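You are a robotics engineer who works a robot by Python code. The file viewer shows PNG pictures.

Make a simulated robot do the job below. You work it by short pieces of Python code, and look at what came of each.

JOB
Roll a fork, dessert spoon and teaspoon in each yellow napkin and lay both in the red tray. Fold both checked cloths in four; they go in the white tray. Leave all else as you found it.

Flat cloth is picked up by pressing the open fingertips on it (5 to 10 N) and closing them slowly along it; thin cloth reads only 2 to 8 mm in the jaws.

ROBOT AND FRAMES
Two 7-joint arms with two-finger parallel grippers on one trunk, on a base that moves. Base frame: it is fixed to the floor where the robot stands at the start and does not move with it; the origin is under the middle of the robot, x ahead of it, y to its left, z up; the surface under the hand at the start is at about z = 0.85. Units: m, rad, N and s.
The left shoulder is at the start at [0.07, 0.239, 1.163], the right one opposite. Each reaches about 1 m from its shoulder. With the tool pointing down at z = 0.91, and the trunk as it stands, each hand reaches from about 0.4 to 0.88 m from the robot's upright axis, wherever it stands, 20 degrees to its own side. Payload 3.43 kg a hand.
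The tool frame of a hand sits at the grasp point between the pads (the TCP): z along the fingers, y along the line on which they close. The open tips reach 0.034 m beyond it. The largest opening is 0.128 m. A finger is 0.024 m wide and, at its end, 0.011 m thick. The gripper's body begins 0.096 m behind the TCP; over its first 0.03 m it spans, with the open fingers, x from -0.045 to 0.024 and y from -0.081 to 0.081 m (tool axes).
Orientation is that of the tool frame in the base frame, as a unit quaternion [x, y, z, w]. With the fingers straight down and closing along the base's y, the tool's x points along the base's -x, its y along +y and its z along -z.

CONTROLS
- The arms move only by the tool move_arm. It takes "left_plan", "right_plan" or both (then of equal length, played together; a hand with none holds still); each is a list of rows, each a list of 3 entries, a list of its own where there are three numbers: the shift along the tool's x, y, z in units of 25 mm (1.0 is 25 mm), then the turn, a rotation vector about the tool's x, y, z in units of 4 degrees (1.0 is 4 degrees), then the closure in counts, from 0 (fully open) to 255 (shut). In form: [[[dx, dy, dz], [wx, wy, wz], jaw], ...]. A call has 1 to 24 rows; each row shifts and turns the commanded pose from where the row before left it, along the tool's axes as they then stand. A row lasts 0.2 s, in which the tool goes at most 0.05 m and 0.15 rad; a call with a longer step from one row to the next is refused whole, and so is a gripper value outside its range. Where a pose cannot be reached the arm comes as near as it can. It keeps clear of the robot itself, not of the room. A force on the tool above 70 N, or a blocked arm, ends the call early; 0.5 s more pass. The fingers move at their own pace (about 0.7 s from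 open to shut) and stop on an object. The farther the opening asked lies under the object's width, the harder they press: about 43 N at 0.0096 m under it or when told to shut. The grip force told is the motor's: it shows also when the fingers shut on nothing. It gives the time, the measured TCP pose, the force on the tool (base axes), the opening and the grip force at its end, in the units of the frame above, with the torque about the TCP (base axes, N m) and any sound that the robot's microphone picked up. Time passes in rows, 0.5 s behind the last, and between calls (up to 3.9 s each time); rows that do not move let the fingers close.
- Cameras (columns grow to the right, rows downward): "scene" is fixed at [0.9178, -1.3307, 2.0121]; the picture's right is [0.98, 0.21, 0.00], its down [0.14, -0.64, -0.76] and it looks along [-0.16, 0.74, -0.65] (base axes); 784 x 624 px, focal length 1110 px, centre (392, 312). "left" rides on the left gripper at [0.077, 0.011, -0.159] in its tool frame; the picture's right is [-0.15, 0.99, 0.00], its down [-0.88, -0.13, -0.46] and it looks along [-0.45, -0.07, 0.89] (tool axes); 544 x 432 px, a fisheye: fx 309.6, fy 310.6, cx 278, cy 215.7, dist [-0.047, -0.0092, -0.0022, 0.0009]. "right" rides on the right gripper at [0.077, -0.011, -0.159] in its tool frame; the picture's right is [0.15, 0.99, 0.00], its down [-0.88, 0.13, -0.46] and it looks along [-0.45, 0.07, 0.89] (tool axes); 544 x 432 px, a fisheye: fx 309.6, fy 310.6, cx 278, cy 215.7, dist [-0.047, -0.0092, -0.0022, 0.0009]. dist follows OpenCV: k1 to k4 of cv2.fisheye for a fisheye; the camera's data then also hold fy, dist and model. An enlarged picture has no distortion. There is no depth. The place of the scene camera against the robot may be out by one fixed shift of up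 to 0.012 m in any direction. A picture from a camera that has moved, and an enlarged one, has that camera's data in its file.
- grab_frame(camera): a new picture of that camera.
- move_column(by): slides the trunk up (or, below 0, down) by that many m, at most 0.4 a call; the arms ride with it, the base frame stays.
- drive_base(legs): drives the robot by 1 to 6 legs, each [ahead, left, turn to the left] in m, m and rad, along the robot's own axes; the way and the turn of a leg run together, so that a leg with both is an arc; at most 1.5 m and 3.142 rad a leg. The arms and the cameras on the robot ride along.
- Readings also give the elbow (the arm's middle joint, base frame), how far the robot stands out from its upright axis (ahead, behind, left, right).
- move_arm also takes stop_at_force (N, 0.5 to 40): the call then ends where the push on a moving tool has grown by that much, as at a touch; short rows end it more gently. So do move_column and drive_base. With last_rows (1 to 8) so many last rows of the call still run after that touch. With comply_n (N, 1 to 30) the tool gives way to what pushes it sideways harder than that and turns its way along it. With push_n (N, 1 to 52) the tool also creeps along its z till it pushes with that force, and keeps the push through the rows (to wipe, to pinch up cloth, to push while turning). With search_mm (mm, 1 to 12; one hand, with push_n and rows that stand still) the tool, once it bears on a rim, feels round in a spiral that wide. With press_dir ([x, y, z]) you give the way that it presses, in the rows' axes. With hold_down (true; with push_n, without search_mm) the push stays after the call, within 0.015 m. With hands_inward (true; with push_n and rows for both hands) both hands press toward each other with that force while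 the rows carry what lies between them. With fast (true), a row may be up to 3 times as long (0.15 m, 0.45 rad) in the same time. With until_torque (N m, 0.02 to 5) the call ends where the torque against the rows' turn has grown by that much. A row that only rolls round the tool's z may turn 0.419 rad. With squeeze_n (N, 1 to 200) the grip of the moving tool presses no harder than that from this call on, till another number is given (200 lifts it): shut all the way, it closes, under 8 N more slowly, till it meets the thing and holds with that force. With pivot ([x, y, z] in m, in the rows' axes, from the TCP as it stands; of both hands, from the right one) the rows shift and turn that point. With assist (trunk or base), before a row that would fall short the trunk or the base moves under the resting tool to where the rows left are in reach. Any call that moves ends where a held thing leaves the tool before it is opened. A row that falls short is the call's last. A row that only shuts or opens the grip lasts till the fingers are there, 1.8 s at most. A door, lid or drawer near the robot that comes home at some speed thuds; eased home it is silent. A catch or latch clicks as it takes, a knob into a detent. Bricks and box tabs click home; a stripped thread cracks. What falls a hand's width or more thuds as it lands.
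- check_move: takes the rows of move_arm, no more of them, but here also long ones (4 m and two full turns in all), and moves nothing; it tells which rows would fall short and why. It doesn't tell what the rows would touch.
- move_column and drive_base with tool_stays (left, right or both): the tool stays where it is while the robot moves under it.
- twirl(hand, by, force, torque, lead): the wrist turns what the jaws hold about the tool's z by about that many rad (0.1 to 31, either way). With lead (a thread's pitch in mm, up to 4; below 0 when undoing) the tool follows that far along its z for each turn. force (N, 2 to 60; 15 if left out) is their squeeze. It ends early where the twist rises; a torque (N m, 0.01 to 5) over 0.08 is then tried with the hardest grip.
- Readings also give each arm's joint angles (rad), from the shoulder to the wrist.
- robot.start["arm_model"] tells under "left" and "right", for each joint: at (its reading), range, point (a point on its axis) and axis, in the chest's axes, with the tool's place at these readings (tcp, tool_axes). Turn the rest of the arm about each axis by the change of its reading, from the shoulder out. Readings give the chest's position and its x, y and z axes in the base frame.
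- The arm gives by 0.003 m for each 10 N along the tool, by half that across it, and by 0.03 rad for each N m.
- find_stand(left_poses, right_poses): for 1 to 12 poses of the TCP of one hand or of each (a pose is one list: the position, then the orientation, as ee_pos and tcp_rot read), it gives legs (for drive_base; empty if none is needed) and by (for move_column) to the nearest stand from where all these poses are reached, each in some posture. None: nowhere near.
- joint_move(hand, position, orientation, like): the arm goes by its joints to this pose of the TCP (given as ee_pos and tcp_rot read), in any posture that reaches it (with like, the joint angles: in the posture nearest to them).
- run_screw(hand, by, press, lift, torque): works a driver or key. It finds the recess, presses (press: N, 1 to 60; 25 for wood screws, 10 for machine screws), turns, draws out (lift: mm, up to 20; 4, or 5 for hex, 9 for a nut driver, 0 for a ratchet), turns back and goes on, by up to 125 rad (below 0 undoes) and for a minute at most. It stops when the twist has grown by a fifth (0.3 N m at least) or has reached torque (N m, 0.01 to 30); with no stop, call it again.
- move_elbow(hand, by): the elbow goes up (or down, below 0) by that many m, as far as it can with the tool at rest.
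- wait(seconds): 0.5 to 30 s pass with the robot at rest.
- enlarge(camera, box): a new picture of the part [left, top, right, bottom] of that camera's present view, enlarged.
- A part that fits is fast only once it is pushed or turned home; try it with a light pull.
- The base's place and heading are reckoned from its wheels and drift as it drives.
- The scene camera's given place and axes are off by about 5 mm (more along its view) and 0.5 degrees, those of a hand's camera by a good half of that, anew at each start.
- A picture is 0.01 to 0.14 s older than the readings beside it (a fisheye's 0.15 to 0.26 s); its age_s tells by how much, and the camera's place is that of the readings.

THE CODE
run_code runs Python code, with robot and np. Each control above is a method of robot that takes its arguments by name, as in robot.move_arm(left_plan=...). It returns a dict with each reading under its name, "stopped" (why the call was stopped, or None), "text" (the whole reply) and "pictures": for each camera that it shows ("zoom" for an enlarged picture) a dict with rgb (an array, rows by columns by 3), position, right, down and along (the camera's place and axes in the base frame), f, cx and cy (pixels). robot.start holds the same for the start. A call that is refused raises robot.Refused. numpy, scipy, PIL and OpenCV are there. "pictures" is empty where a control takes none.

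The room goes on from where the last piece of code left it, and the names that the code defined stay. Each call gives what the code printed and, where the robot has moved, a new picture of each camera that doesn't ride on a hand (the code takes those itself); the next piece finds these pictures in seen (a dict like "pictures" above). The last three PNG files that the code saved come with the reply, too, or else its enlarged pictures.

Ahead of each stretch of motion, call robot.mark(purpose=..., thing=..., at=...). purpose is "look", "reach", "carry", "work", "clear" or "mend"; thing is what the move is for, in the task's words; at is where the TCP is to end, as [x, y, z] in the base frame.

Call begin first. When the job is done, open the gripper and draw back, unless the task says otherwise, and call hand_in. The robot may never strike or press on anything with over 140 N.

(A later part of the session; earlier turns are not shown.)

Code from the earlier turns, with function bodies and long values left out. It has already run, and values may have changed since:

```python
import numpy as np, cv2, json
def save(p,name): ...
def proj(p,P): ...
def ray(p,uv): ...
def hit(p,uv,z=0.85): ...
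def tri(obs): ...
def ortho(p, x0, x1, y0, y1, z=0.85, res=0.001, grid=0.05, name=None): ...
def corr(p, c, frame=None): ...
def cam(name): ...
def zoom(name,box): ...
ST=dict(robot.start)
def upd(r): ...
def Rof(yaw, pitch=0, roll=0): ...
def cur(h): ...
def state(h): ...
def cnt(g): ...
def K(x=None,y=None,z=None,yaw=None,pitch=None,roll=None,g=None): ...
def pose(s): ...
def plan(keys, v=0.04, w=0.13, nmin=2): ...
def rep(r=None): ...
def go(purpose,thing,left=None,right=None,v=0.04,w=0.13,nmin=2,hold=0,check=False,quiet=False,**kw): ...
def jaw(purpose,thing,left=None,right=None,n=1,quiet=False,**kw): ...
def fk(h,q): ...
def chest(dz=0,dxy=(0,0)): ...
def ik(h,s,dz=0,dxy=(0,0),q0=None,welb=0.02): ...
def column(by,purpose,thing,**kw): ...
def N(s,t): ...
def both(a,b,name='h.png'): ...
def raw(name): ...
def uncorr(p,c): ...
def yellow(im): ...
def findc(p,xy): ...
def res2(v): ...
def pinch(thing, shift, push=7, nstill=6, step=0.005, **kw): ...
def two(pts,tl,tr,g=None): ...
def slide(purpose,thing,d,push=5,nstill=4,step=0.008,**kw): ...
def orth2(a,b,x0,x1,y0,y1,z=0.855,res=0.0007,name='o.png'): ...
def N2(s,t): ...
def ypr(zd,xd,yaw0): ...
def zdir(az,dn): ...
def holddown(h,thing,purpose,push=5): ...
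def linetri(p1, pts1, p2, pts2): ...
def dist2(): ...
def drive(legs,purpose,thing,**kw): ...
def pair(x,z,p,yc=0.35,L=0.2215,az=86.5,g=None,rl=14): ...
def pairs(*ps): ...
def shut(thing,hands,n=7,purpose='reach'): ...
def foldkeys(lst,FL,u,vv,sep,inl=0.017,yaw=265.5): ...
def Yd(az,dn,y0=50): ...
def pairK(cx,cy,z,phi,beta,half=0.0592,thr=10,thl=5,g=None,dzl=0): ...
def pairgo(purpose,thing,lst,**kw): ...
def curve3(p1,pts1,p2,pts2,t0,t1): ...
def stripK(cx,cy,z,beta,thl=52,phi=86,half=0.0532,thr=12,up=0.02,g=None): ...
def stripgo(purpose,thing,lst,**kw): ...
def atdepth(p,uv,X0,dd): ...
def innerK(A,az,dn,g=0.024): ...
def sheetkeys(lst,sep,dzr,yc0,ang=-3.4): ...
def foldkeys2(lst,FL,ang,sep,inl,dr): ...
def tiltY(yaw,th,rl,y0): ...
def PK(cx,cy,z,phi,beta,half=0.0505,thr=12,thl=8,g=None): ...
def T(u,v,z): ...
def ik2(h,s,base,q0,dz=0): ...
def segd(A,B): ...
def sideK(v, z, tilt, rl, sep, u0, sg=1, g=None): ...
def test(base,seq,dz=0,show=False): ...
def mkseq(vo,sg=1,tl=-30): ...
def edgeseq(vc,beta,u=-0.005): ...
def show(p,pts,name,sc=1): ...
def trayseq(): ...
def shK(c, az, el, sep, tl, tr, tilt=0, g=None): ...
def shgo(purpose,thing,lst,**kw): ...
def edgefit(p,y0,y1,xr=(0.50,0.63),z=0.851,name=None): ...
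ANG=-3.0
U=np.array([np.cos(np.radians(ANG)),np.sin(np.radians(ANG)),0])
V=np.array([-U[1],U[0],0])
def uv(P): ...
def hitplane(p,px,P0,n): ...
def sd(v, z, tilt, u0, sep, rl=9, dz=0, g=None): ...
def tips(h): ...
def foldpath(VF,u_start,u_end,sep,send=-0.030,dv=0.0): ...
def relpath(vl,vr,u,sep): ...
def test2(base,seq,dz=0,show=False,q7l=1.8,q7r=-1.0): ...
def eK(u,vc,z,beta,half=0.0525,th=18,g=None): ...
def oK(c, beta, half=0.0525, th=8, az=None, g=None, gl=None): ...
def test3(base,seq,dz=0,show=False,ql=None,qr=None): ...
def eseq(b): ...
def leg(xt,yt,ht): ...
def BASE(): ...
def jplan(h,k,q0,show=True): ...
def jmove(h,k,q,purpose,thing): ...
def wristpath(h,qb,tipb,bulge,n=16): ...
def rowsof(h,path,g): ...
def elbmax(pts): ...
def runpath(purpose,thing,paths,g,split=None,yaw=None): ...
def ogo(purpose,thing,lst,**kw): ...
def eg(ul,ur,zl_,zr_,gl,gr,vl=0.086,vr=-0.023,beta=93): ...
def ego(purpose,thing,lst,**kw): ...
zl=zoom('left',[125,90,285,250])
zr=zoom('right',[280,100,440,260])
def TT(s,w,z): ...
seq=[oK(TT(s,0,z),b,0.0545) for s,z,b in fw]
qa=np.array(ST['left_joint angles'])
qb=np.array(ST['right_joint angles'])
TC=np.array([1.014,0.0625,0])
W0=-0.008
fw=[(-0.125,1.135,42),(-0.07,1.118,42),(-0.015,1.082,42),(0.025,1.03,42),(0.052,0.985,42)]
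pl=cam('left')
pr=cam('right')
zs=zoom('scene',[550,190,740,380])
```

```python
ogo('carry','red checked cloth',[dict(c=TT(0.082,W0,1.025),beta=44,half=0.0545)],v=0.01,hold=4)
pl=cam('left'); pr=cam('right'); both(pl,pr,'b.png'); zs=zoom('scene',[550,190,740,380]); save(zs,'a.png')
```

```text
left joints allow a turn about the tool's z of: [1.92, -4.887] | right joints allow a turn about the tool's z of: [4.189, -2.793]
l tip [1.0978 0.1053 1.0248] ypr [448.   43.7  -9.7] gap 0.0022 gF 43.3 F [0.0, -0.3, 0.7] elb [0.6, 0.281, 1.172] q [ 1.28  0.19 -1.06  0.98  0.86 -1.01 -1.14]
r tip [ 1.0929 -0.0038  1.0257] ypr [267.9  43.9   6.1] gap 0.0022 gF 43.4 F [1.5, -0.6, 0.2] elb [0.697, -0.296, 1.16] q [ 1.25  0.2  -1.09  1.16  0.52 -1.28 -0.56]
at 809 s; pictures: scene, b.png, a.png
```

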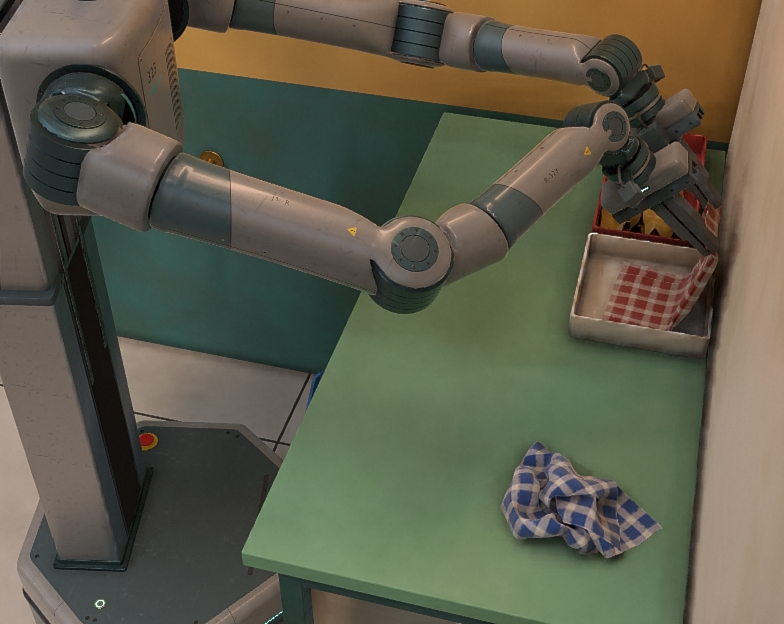

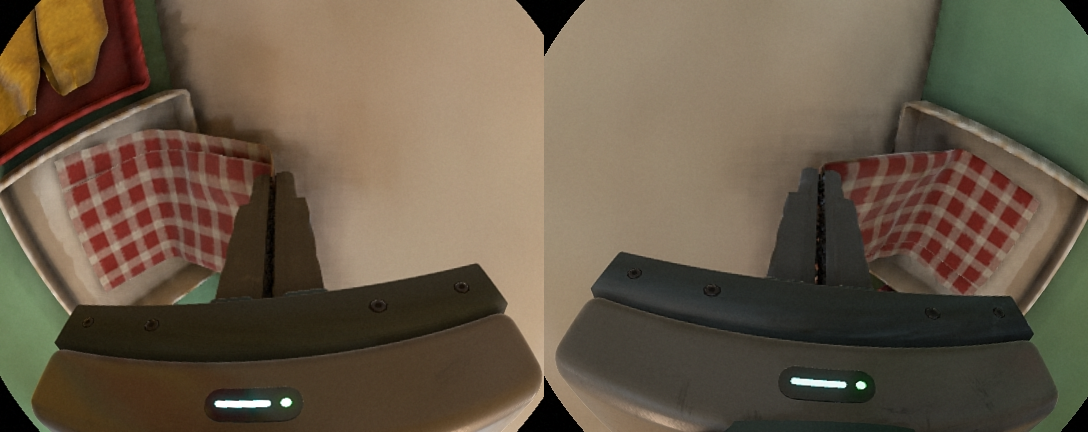

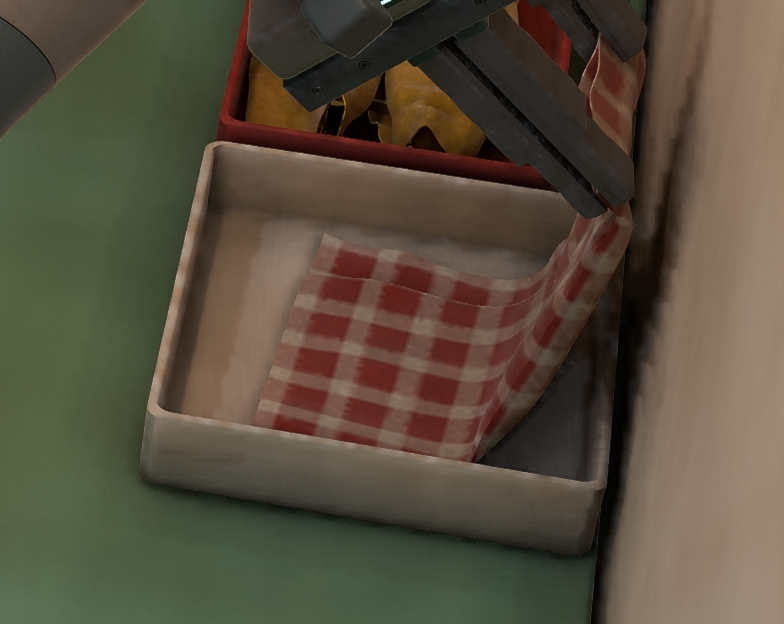

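```python
orth2(pl,pr,0.88,1.14,-0.07,0.19,z=0.858,res=0.0005,name='o.png')
zl=zoom('left',[30,120,200,310]); zr=zoom('right',[350,130,520,310]); both(zl,zr,'a.png')
```

```text
at 809 s; pictures: o.png, a.png
```

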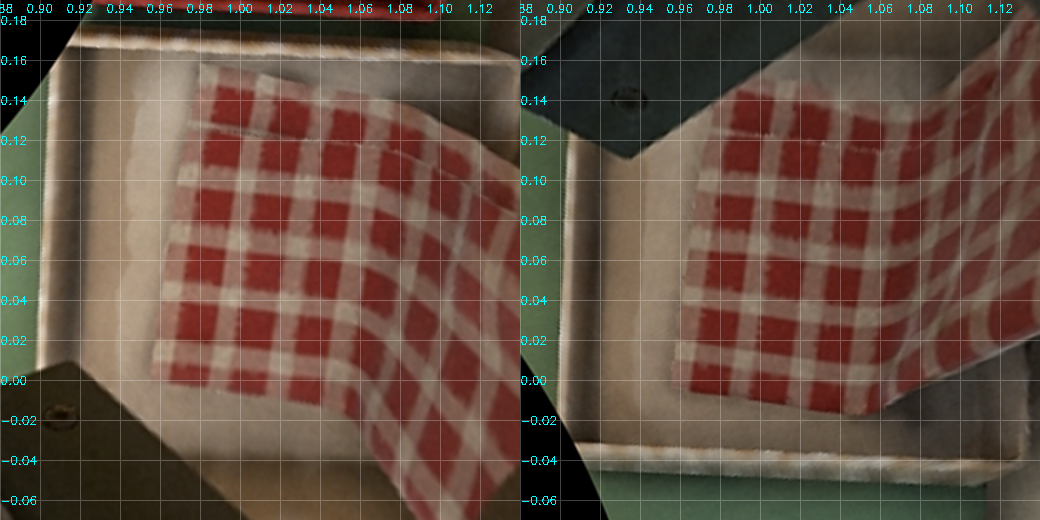

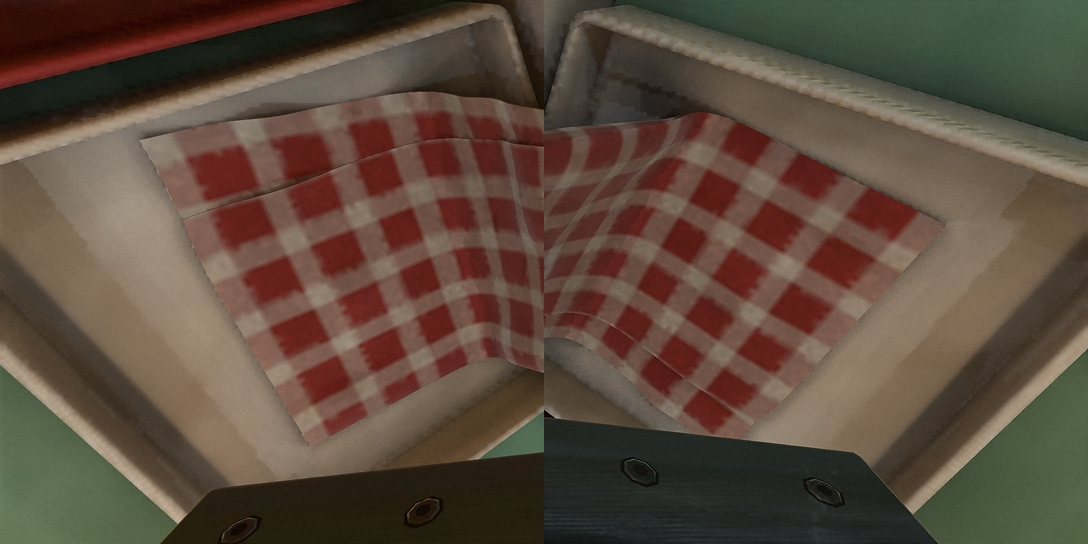

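```python
def backfold(O,ang,lat,half,send=0.026,zend=0.878,beta=44,dz=0):
    e=np.array([-np.sin(np.radians(ang)),np.cos(np.radians(ang)),0]); f=np.array([e[1],-e[0],0]); out=[]
    for s,z,k in [(0.115,0.998,0.5),(0.082,0.98,0.9),(0.024+send,0.948,1),(0.005+send,0.905,1),(send,zend,1)]:
        out.append(dict(c=np.array([O[0],O[1],0])+e*lat+f*s+[0,0,z+dz],beta=beta,half=half,az=90+ANG+(ang-ANG)*k))
    return out
BF=backfold((0.956,-0.002),-8.8,0.0705,0.0545)
ogo('work','red checked cloth',BF,v=0.018,hold=2)
pl=cam('left'); pr=cam('right'); both(pl,pr,'b.png'); zs=zoom('scene',[550,190,740,380]); save(zs,'a.png'); orth2(pl,pr,0.88,1.14,-0.07,0.19,z=0.86,res=0.0005,name='o.png')
```

```text
left joints allow a turn about the tool's z of: [3.491, -4.014] | right joints allow a turn about the tool's z of: [2.793, -3.665]
l tip [1.0006 0.1173 0.8791] ypr [443.5  42.4 -14.6] gap 0.0022 gF 43.2 F [0.1, -0.5, 1.1] elb [0.526, 0.352, 1.072] q [ 1.    0.39 -1.1   1.3   0.79 -0.88 -1.11]
r tip [0.9839 0.0102 0.878 ] ypr [263.7  44.5   1.9] gap 0.0022 gF 43.4 F [1.9, -1.8, 1.0] elb [0.653, -0.308, 1.058] q [ 1.    0.21 -1.21  1.4   0.25 -1.38 -0.21]
at 813 s; pictures: scene, b.png, a.png, o.png
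```

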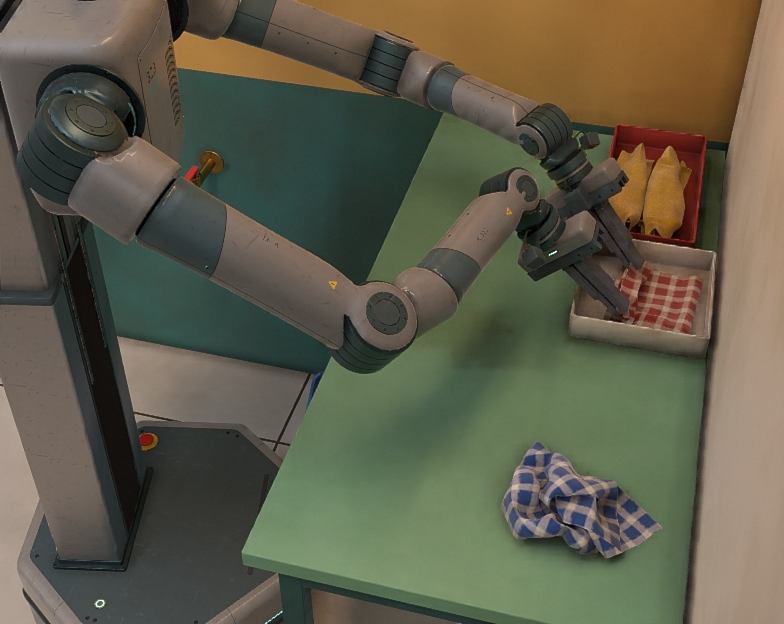

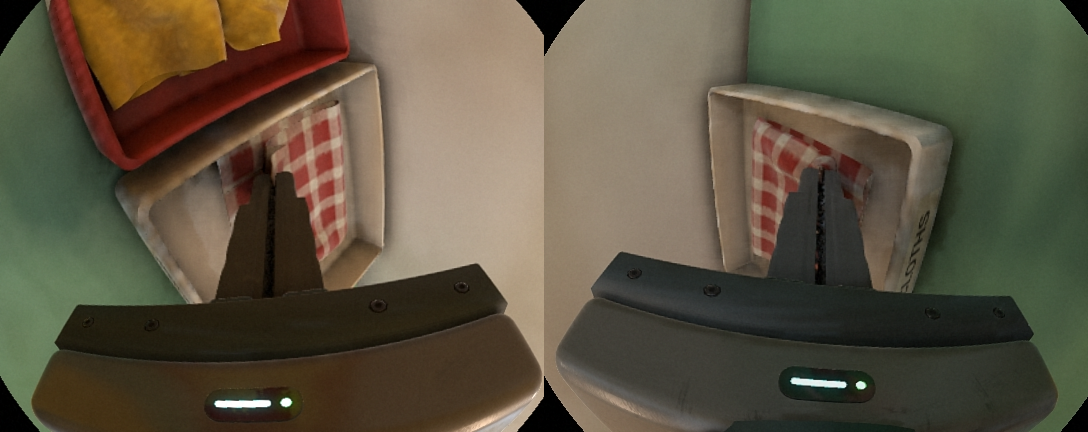

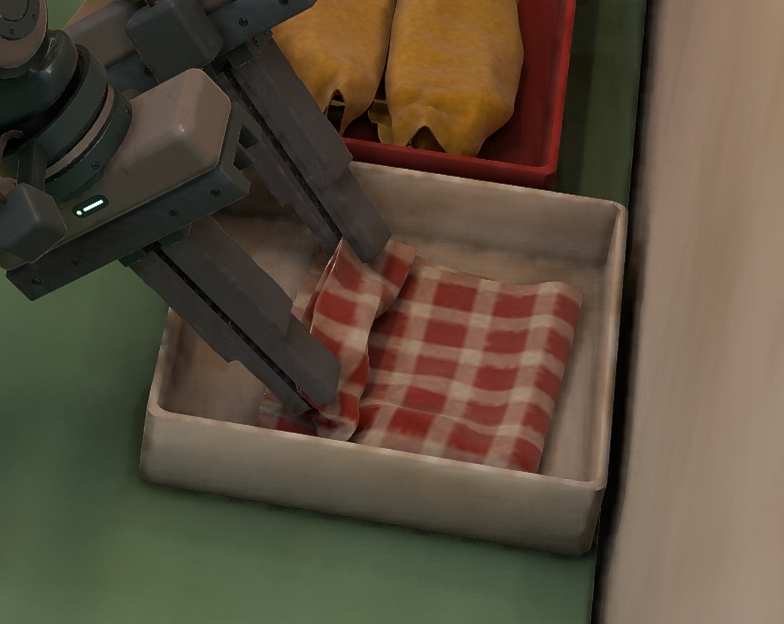

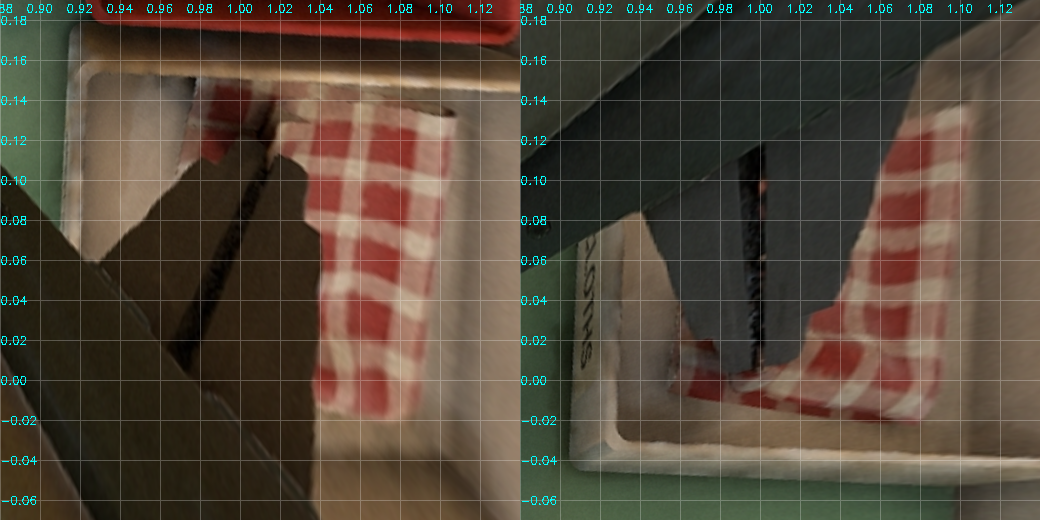

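```python
def inframe(O,ang,lat,s,z,beta,half,g=None):
    e=np.array([-np.sin(np.radians(ang)),np.cos(np.radians(ang)),0]); f=np.array([e[1],-e[0],0])
    return dict(c=np.array([O[0],O[1],0])+e*lat+f*s+[0,0,z],beta=beta,half=half,az=90+ang,g=g)
OR=(0.956,-0.002)
ogo('work','red checked cloth',[inframe(OR,-8.8,0.0705,0.016,0.888,41,0.0545),inframe(OR,-8.8,0.0705,0.007,0.882,39,0.0545)],v=0.008,hold=2)
pl=cam('left'); pr=cam('right'); zl=zoom('left',[200,90,370,260]); zr=zoom('right',[190,90,360,260]); both(zl,zr,'b.png'); zs=zoom('scene',[580,230,720,360]); save(zs,'a.png')
```

```text
left joints allow a turn about the tool's z of: [2.967, -4.363] | right joints allow a turn about the tool's z of: [2.793, -3.665]
l tip [0.9823 0.12   0.8819] ypr [443.1  37.9 -13.5] gap 0.0022 gF 43.0 F [0.3, -0.6, 0.7] elb [0.527, 0.357, 1.08] q [ 1.02  0.4  -1.1   1.35  0.83 -0.99 -1.09]
r tip [0.9652 0.0126 0.8814] ypr [263.1  40.2   2. ] gap 0.0022 gF 43.1 F [2.2, -0.8, 1.0] elb [0.654, -0.308, 1.06] q [ 1.    0.21 -1.18  1.44  0.32 -1.44 -0.22]
at 814 s; pictures: scene, b.png, a.png
```

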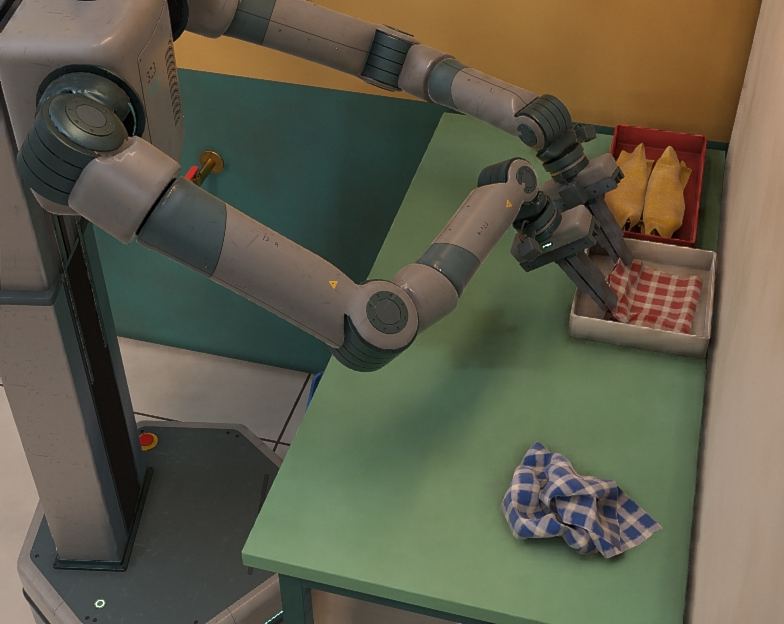

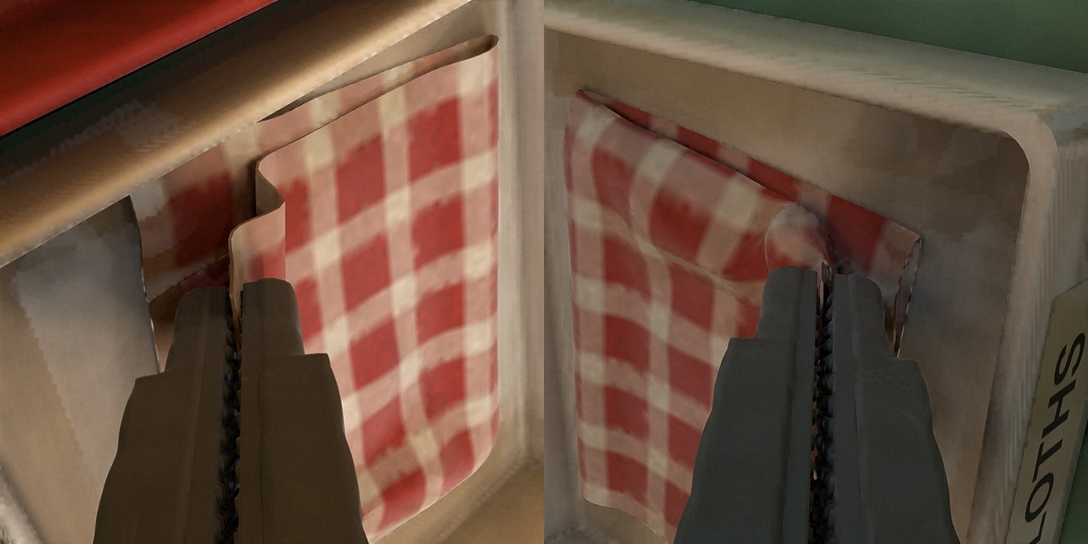

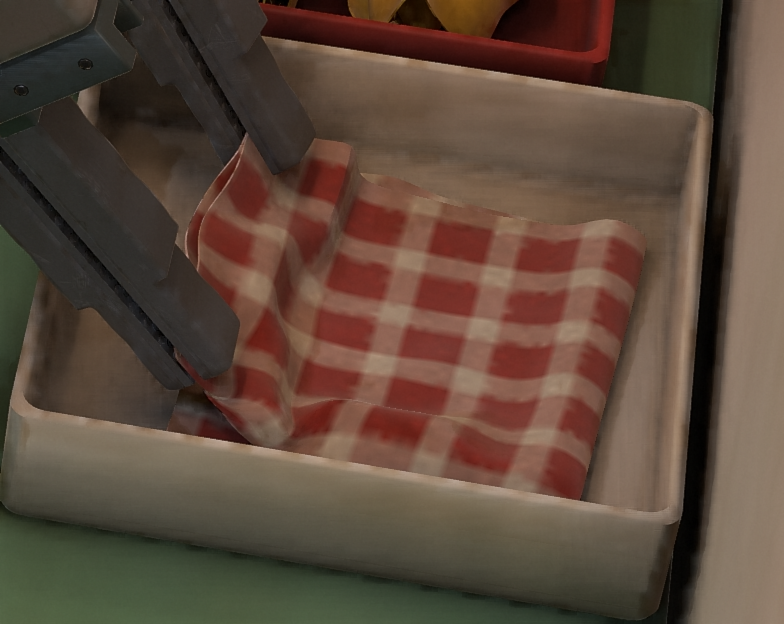

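```python
ogo('clear','red checked cloth',[inframe(OR,-8.8,0.0705,0.007,0.882,39,0.0545,0.014)],nmin=3,quiet=True)
ogo('clear','red checked cloth',[inframe(OR,-8.8,0.0705,-0.012,0.895,39,0.056,0.014),inframe(OR,-8.8,0.0705,-0.03,0.925,39,0.058,0.014),inframe(OR,-8.8,0.0705,-0.06,1.0,42,0.07,0.02)],v=0.02,hold=2)
pl=cam('left'); pr=cam('right'); both(pl,pr,'b.png'); zs=zoom('scene',[570,225,725,360]); save(zs,'a.png'); orth2(pl,pr,0.88,1.14,-0.07,0.19,z=0.864,res=0.0005,name='o.png')
```

```text
left joints allow a turn about the tool's z of: [3.142, -4.538] | right joints allow a turn about the tool's z of: [2.618, -3.84]
l tip [0.9173 0.1463 1.0004] ypr [442.9  40.7 -13.8] gap 0.0202 gF 0.0 F [0.3, -0.7, 0.8] elb [0.497, 0.427, 1.117] q [ 1.08  0.58 -1.04  1.74  0.86 -1.19 -0.95]
r tip [0.8971 0.0074 1.0002] ypr [263.4  42.1   2.2] gap 0.02 gF 0.1 F [1.7, -1.6, 0.5] elb [0.672, -0.322, 1.093] q [ 1.08  0.25 -1.14  1.8   0.39 -1.79 -0.16]
at 818 s; pictures: scene, b.png, a.png, o.png
```

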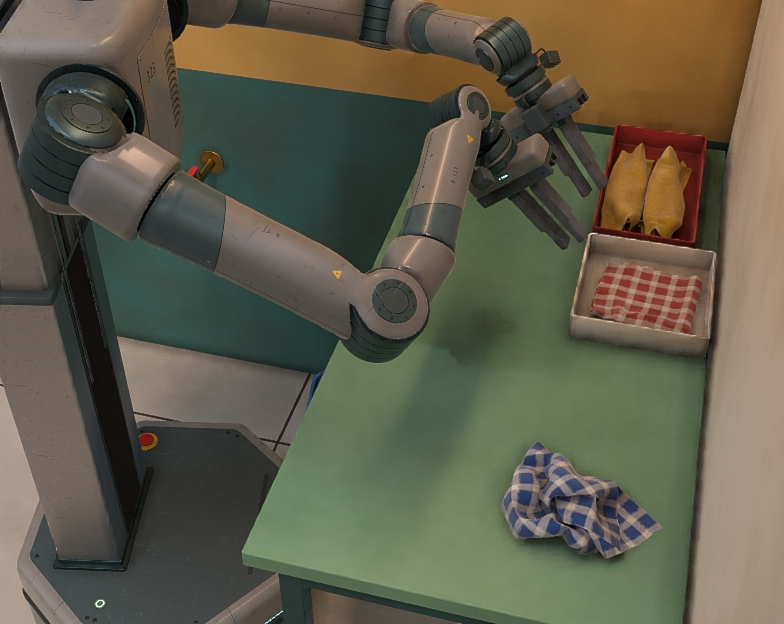

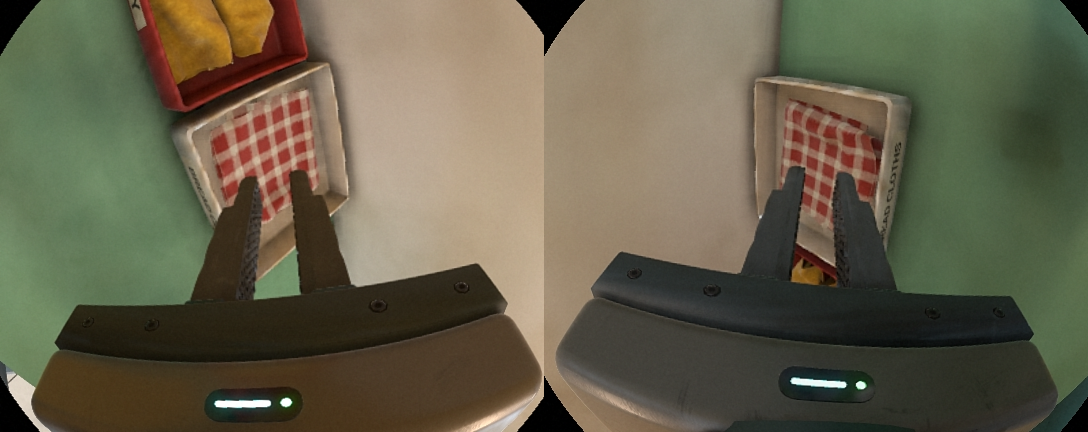

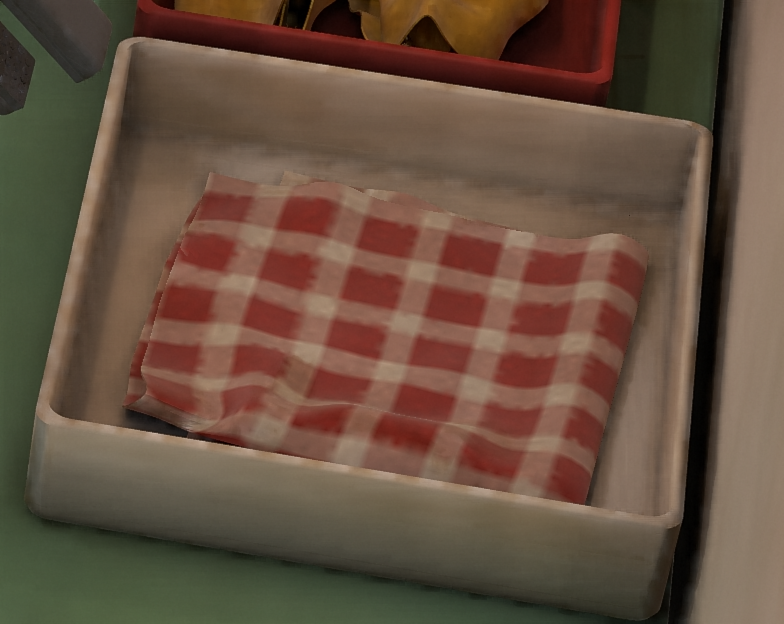

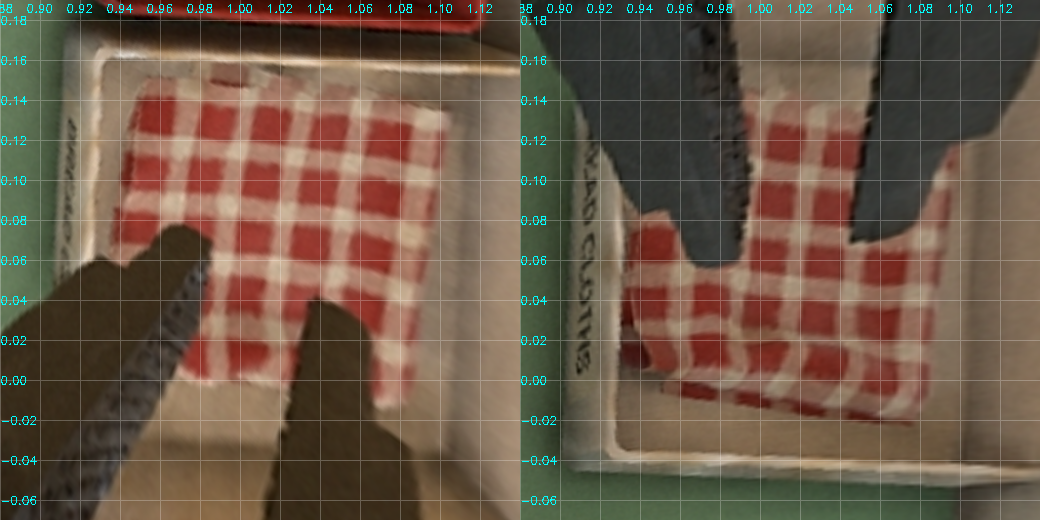

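```python
zb=zoom('scene',[490,425,675,575]); save(zb,'a.png')
zb2=zoom('scene',[560,490,670,575]); save(zb2,'b.png'); zb3=zoom('scene',[495,435,605,545]); save(zb3,'c.png')
```

```text
at 818 s; pictures: a.png, b.png, c.png
```

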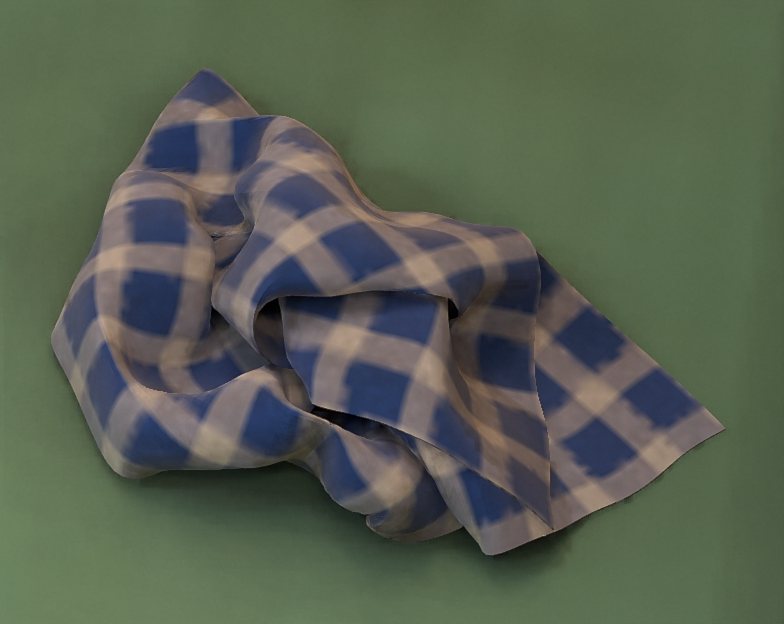

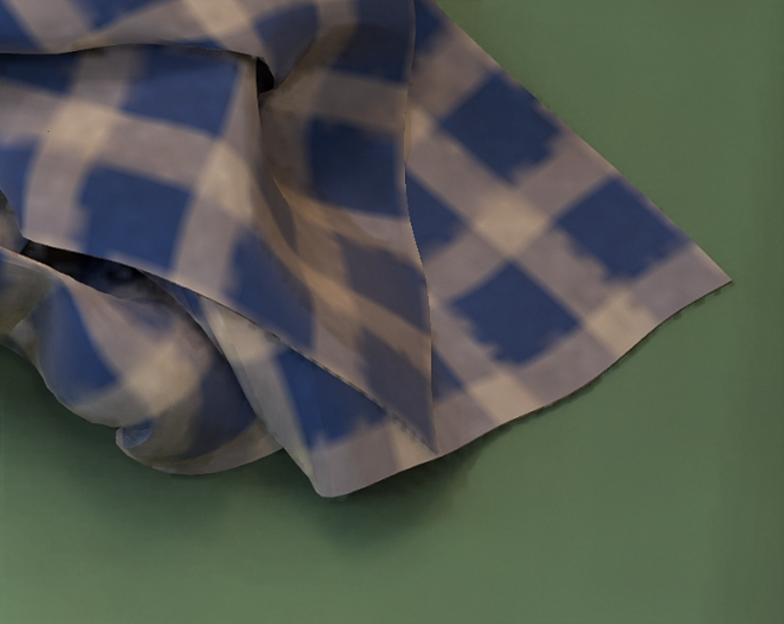

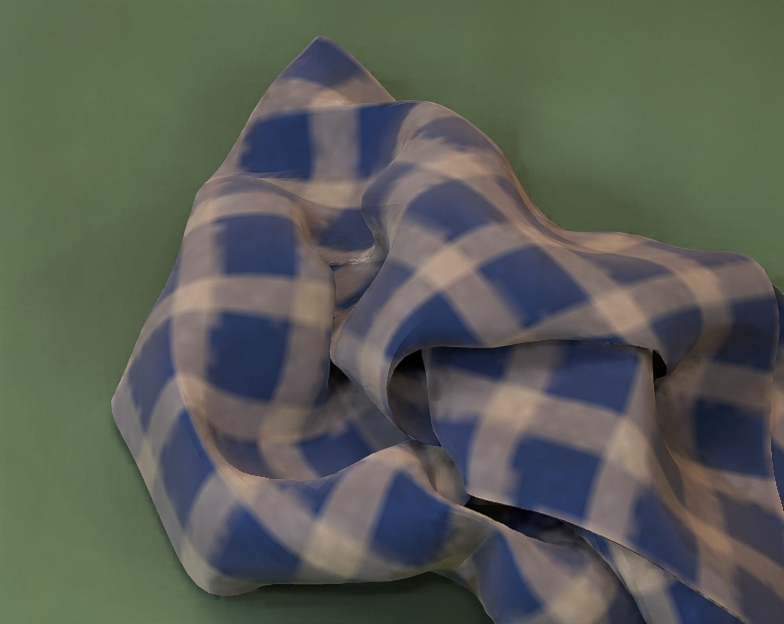

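```python
kr=K(0.885,-0.36,1.01,15,22,0,0.04)
qr=jplan('right',kr,[1.5,0.7,-1.6,1.3,-1.6,1.0,0.8])
zdl=zdir(-32,15); kl=K(0.63,0.03,1.12,*ypr(zdl,[0,0,1],360),0.038); print(np.round(kl,2))
ql=jplan('left',kl,ST['left_joint angles'])
PL=wristpath('left',ql,kl[:3],[0,0.0,0.0],24); PR=wristpath('right',qr,kr[:3],[-0.05,-0.05,0.06],24)
for a,b in list(zip(PL,PR))[1::3]: print(np.round(a[0],3),np.round(a[1][:,2],2),np.round(a[3][3],2),round(elbmax(a[3]),3),'|',np.round(b[0],3),np.round(b[1][:,2],2),np.round(b[3][3],2),np.round(b[2],2),round(np.linalg.norm(a[0]-b[0]),3))
rl=rowsof('left',PL,0.038); rr=rowsof('right',PR,0.04)
print(max(np.linalg.norm(r[1]) for r in rl+rr)*4, max(np.linalg.norm(r[0]) for r in rl+rr)*0.025)
print(robot.check_move(left_plan=rl,right_plan=rr)['text'])
```

```text
right 0.0002 [ 1.63  1.07 -1.7   1.91 -1.91  1.29  0.81]
  tip [0.894 0.006 1.004] elb [ 0.67 -0.32  1.09]
  tip [0.988 0.03  1.145] elb [ 0.68 -0.38  1.13]
  tip [0.968 0.059 1.268] elb [ 0.68 -0.43  1.17]
  tip [0.887 0.078 1.277] elb [ 0.67 -0.48  1.21]
  tip [0.837 0.032 1.173] elb [ 0.65 -0.53  1.24]
  tip [ 0.852 -0.12   1.048] elb [ 0.62 -0.58  1.27]
  tip [ 0.884 -0.359  1.007] elb [ 0.58 -0.63  1.29]
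[ 6.3000e-01  3.0000e-02  1.1200e+00  3.5081e+02  7.2470e+01 -3.0790e+01
  4.0000e-02]
left 0.8013 [ 0.34  0.72 -0.53  2.46  0.84 -0.72 -2.95]
  tip [0.914 0.146 1.004] elb [0.5  0.43 1.12]
  tip [0.881 0.111 1.001] elb [0.47 0.43 1.08]
  tip [0.844 0.084 1.008] elb [0.44 0.44 1.05]
  tip [0.805 0.064 1.022] elb [0.41 0.44 1.03]
  tip [0.763 0.05  1.043] elb [0.37 0.45 1.  ]
  tip [0.719 0.041 1.068] elb [0.33 0.45 0.99]
  tip [0.672 0.035 1.098] elb [0.29 0.45 0.98]
[0.904 0.141 1.006] [ 0.65 -0.27 -0.71] [0.49 0.43 1.11] 0.465 | [ 0.89  -0.016  1.009] [ 0.77  0.16 -0.62] [ 0.66 -0.38  1.08] [ 1.04  0.39 -1.19  1.99  0.29 -1.65 -0.12] 0.158
[0.874 0.129 1.018] [ 0.67 -0.35 -0.66] [0.46 0.45 1.09] 0.483 | [ 0.873 -0.07   1.029] [ 0.85  0.35 -0.39] [ 0.62 -0.5   1.1 ] [ 1.    0.68 -1.31  2.21  0.04 -1.32 -0.01] 0.2
[0.834 0.113 1.035] [ 0.69 -0.43 -0.58] [0.43 0.46 1.07] 0.502 | [ 0.855 -0.138  1.05 ] [ 0.83  0.52 -0.19] [ 0.56 -0.61  1.14] [ 1.01  0.99 -1.46  2.29 -0.27 -0.9   0.12] 0.252
[0.789 0.094 1.054] [ 0.7  -0.52 -0.49] [0.4  0.46 1.05] 0.518 | [ 0.843 -0.205  1.064] [ 0.71  0.69 -0.15] [ 0.5  -0.68  1.21] [ 1.11  1.25 -1.58  2.21 -0.64 -0.42  0.27] 0.305
[0.743 0.076 1.073] [ 0.7  -0.59 -0.39] [0.37 0.47 1.03] 0.53 | [ 0.843 -0.263  1.063] [ 0.55  0.77 -0.32] [ 0.46 -0.7   1.25] [ 1.28  1.38 -1.62  2.06 -1.01  0.08  0.43] 0.353
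[0.699 0.058 1.091] [ 0.69 -0.65 -0.3 ] [0.34 0.46 1.01] 0.538 | [ 0.854 -0.306  1.049] [ 0.43  0.66 -0.62] [ 0.48 -0.7   1.26] [ 1.46  1.35 -1.63  1.96 -1.36  0.55  0.58] 0.398
[0.662 0.043 1.107] [ 0.68 -0.7  -0.22] [0.31 0.46 0.99] 0.543 | [ 0.869 -0.336  1.029] [ 0.38  0.37 -0.85] [ 0.52 -0.67  1.28] [ 1.59  1.23 -1.66  1.93 -1.65  0.95  0.7 ] 0.439
[0.636 0.032 1.118] [ 0.67 -0.72 -0.17] [0.3  0.45 0.98] 0.545 | [ 0.882 -0.356  1.014] [ 0.37  0.07 -0.93] [ 0.57 -0.63  1.29] [ 1.63  1.1  -1.69  1.91 -1.86  1.23  0.79] 0.471
8.542774208549943 0.026034268869844973
left hand would fall short: row 20, 21, 22, 23, 24 (row 20: joint 4 at its end (1 is at the shoulder); short by 0.009 m and 0.035 rad; the last pose is in reach with the trunk moved by 0.1 m; with assist the robot looks for a place from which the rows are in reach)
at 818 s; pictures: scene
```

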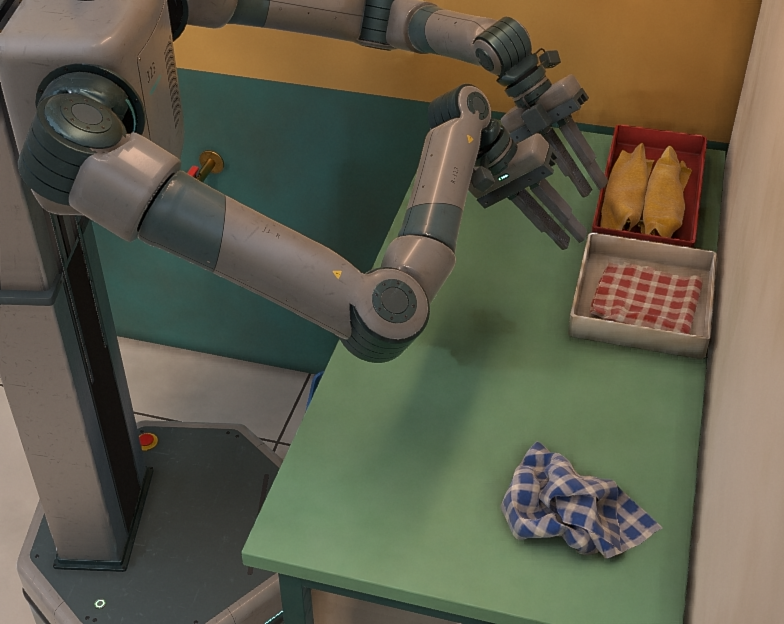

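```python
PR=wristpath('right',qr,kr[:3],[-0.05,-0.05,0.04],24)
rr=rowsof('right',PR,0.04); print(max(np.linalg.norm(r[1]) for r in rr)*4, robot.check_move(right_plan=rr)['text'])
PR=wristpath('right',qr,kr[:3],[-0.05,-0.05,0.04],26)
runpath('reach','blue checked cloth',{'right':PR},0.04,[20],{'right':15})
pr=cam('right'); save(pr,'b.png'); ortho(pr,0.82,1.10,-0.50,-0.24,z=0.875,res=0.0004,grid=0.02,name='o.png')
```

```text
8.499725195024554 every row is in reach
right joints allow a turn about the tool's z of: [2.094, -3.84]
l tip [0.9175 0.1447 1.001 ] ypr [442.9  40.8 -13.7] gap 0.0202 gF 0.0 F [0.1, -0.1, 0.7] elb [0.497, 0.427, 1.117] q [ 1.08  0.58 -1.04  1.74  0.86 -1.19 -0.95]
r tip [ 0.8845 -0.36    1.0087] ypr [15.  21.9  0.3] gap 0.041 gF 0.0 F [1.2, 0.1, 0.2] elb [0.581, -0.602, 1.393] q [ 2.1   0.95 -2.36  1.92 -1.78  0.96  0.92]
at 825 s; pictures: scene, b.png, o.png
```

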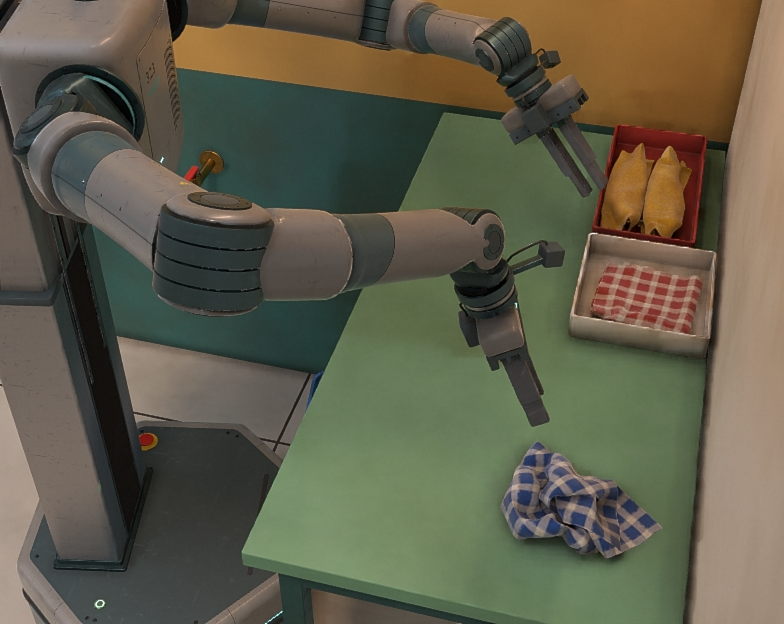

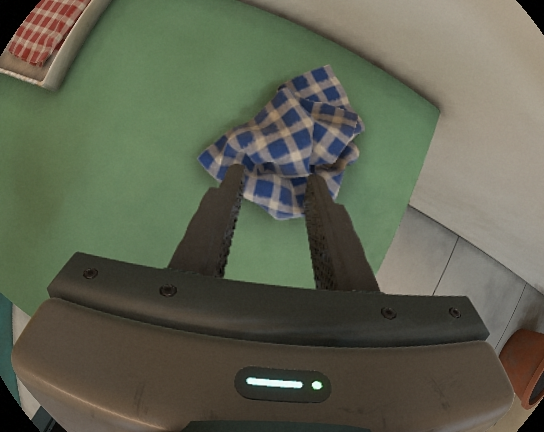

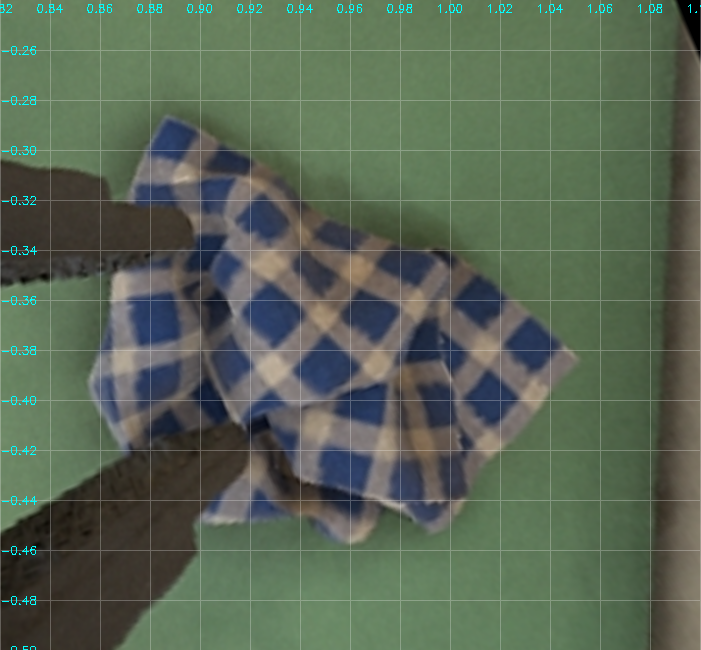

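```python
zr=zoom('right',[225,50,385,210]); save(zr,'b.png'); save(zb,'a.png')
def ncc_depth(p1,px,p2,z0=0.85,z1=0.92,w=0.009,res=0.0006):
    best=[]
    for z_ in np.arange(z0,z1,0.001):
        X=hit(p1,px,z_); a=ortho(p1,X[0]-w,X[0]+w,X[1]-w,X[1]+w,z=z_,res=res,grid=0).astype(float); b=ortho(p2,X[0]-w,X[0]+w,X[1]-w,X[1]+w,z=z_,res=res,grid=0).astype(float)
        a=a[...,0]; b=b[...,0]; a-=a.mean(); b-=b.mean(); best.append(((a*b).sum()/np.sqrt((a*a).sum()*(b*b).sum()+1e-9),X))
    s,X=max(best,key=lambda t:t[0]); return np.round(X,4),round(float(s),2)
for px in [(300,237),(425,268),(490,250),(305,160),(350,338),(437,355),(500,440),(590,395),(112,260),(222,440),(400,490),(212,110),(240,295),(500,300)]:
    print(px,ncc_depth(zb,px,zr))
```

```text
(300, 237) (array([ 0.9235, -0.3841,  0.904 ]), 0.42)
(425, 268) (array([ 0.9626, -0.3826,  0.897 ]), 0.63)
(490, 250) (array([ 0.9825, -0.3617,  0.886 ]), 0.64)
(305, 160) (array([ 0.9221, -0.3442,  0.895 ]), 0.69)
(350, 338) (array([ 0.9425, -0.4082,  0.889 ]), 0.59)
(437, 355) (array([ 0.9691, -0.4103,  0.89  ]), 0.71)
(500, 440) (array([ 0.9919, -0.4179,  0.864 ]), 0.5)
(590, 395) (array([ 1.0192, -0.3848,  0.852 ]), 0.79)
(112, 260) (array([ 0.8656, -0.3592,  0.85  ]), 0.65)
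(222, 440) (array([ 0.9082, -0.4631,  0.899 ]), 0.32)
(400, 490) (array([ 0.9607, -0.4864,  0.919 ]), 0.59)
(212, 110) (array([ 0.8906, -0.3109,  0.875 ]), 0.59)
(240, 295) (array([ 0.9077, -0.4075,  0.9   ]), 0.1)
(500, 300) (array([ 0.9893, -0.3513,  0.851 ]), 0.66)
at 825 s; pictures: b.png, a.png
```

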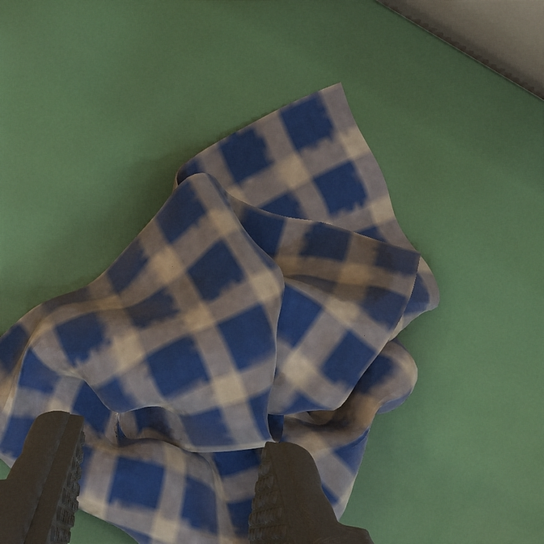

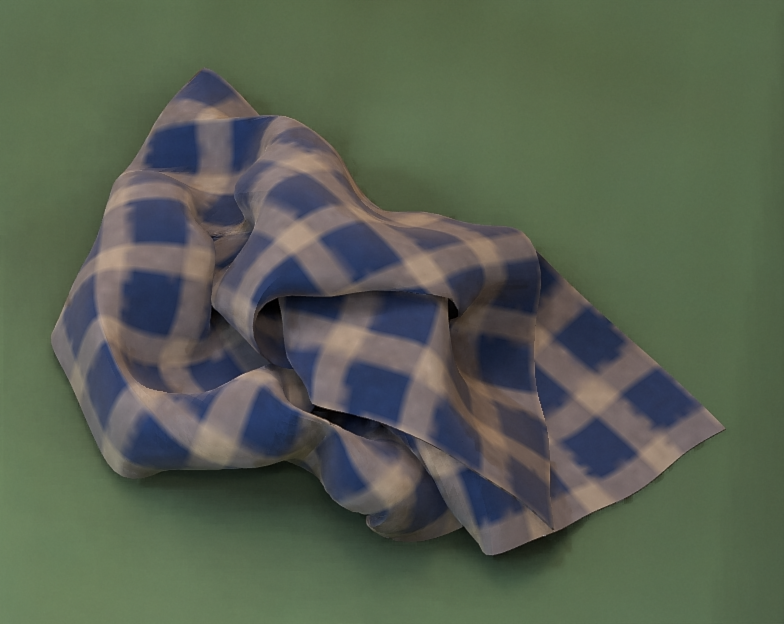

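```python
for n_,a,b in [('top corner',(552,528),(420,253)),('ridge end',(533,243),(208,176)),('flat corner',(724,430),(341,83)),('hood lip',(457,303),(282,278)),('valley edge',(537,360),(262,210)),('cross',(490,250),(222,222)),('cross2',(425,268),(262,285))]:
    c=tri([(zb,a),(zr,b)]); print(n_,np.round(c[0],4),np.round(c[1],4))
print(curve3(zb,[(536,250),(539,290),(535,340),(537,390),(547,440)],zr,[(190,175),(208,176),(225,195),(262,210),(320,223),(380,242),(420,253)],1.3,1.6))
```

```text
top corner [ 1.011  -0.4443  0.86  ] [0.0014 0.0014]
ridge end [ 0.9964 -0.3509  0.8804] [0.0004 0.0004]
flat corner [ 1.0618 -0.3892  0.8517] [0.0011 0.0011]
hood lip [ 0.9727 -0.3889  0.8899] [0.0011 0.0011]
valley edge [ 1.0021 -0.3773  0.8559] [0.0003 0.0003]
cross [ 0.9824 -0.3613  0.8855] [0.0002 0.0002]
cross2 [ 0.9635 -0.3821  0.8969] [0.0009 0.0009]
[[ 0.9973 -0.3518  0.878   0.1113]
 [ 1.0002 -0.3565  0.8648  0.1211]
 [ 1.0003 -0.3743  0.8615  0.0396]
 [ 1.0006 -0.4093  0.88    0.0313]
 [ 1.0057 -0.4185  0.8683  0.0698]]
at 825 s; pictures: none, as the robot has not moved
```

```python
go('reach','blue checked cloth',right=[K(0.965,-0.356,0.93,20,16,0,0.046),K(0.9895,-0.352,0.8645,20,14,0,0.046)],v=0.03,hold=1)
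zr=zoom('right',[200,90,360,250]); save(zr,'b.png'); zs=zoom('scene',[560,440,680,560]); save(zs,'a.png')
KR=K(0.89,-0.17,1.26,165,0,0,0); 
for tp,az,dn in [((0.74,-0.12,1.18),-15,10),((0.86,-0.16,1.16),-15,10),((0.86,-0.16,1.16),-30,10),((0.86,-0.16,1.16),0,10),((0.86,-0.16,1.16),-15,-10)]:
    k_=K(*tp,*ypr(zdir(az,dn),[0,0,1],360),0); e,q,P=ik2('left',np.array(k_),BASE(),np.array([1,0.4,-1.3,1.9,0.2,-0.9,-1.8])); print(round(e,3),np.round(q,2),np.round(P[1],2))
e,q,P=ik2('right',np.array(KR),BASE(),np.array([2.0,0.5,-1.7,1.2,-1,1.6,-1.5])); print(round(e,3),np.round(q,2),np.round(P[1],2))
```

```text
right joints allow a turn about the tool's z of: [2.618, -3.316]
l tip [0.9178 0.145  1.0008] ypr [442.9  40.8 -13.7] gap 0.0202 gF 0.0 F [0.3, -0.2, 0.5] elb [0.497, 0.427, 1.117] q [ 1.08  0.58 -1.04  1.75  0.86 -1.19 -0.95]
r tip [ 0.99   -0.3525  0.864 ] ypr [20.  13.9 -0.2] gap 0.044 gF 0.0 F [0.1, -0.5, 0.8] elb [0.664, -0.515, 1.28] q [ 1.62  0.73 -2.12  1.29 -1.57  0.9   0.44]
0.0 [ 1.05  0.1  -1.31  2.39 -0.16 -1.79 -2.05] [0.58 0.24 1.07]
0.0 [ 1.11  0.08 -1.32  1.99 -0.11 -1.44 -1.97] [0.59 0.23 1.1 ]
0.0 [ 1.11  0.22 -1.26  2.02  0.08 -1.09 -2.09] [0.57 0.29 1.1 ]
0.0 [ 1.15 -0.07 -1.38  1.88 -0.22 -1.73 -1.87] [0.6  0.16 1.11]
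0.0 [ 0.95  0.11 -1.38  1.92 -0.64 -1.2  -1.82] [0.55 0.23 1.03]
0.0 [ 2.08  0.46 -1.82  1.2  -1.14  1.72 -1.99] [ 0.66 -0.41  1.47]
at 827 s; pictures: scene, b.png, a.png
```

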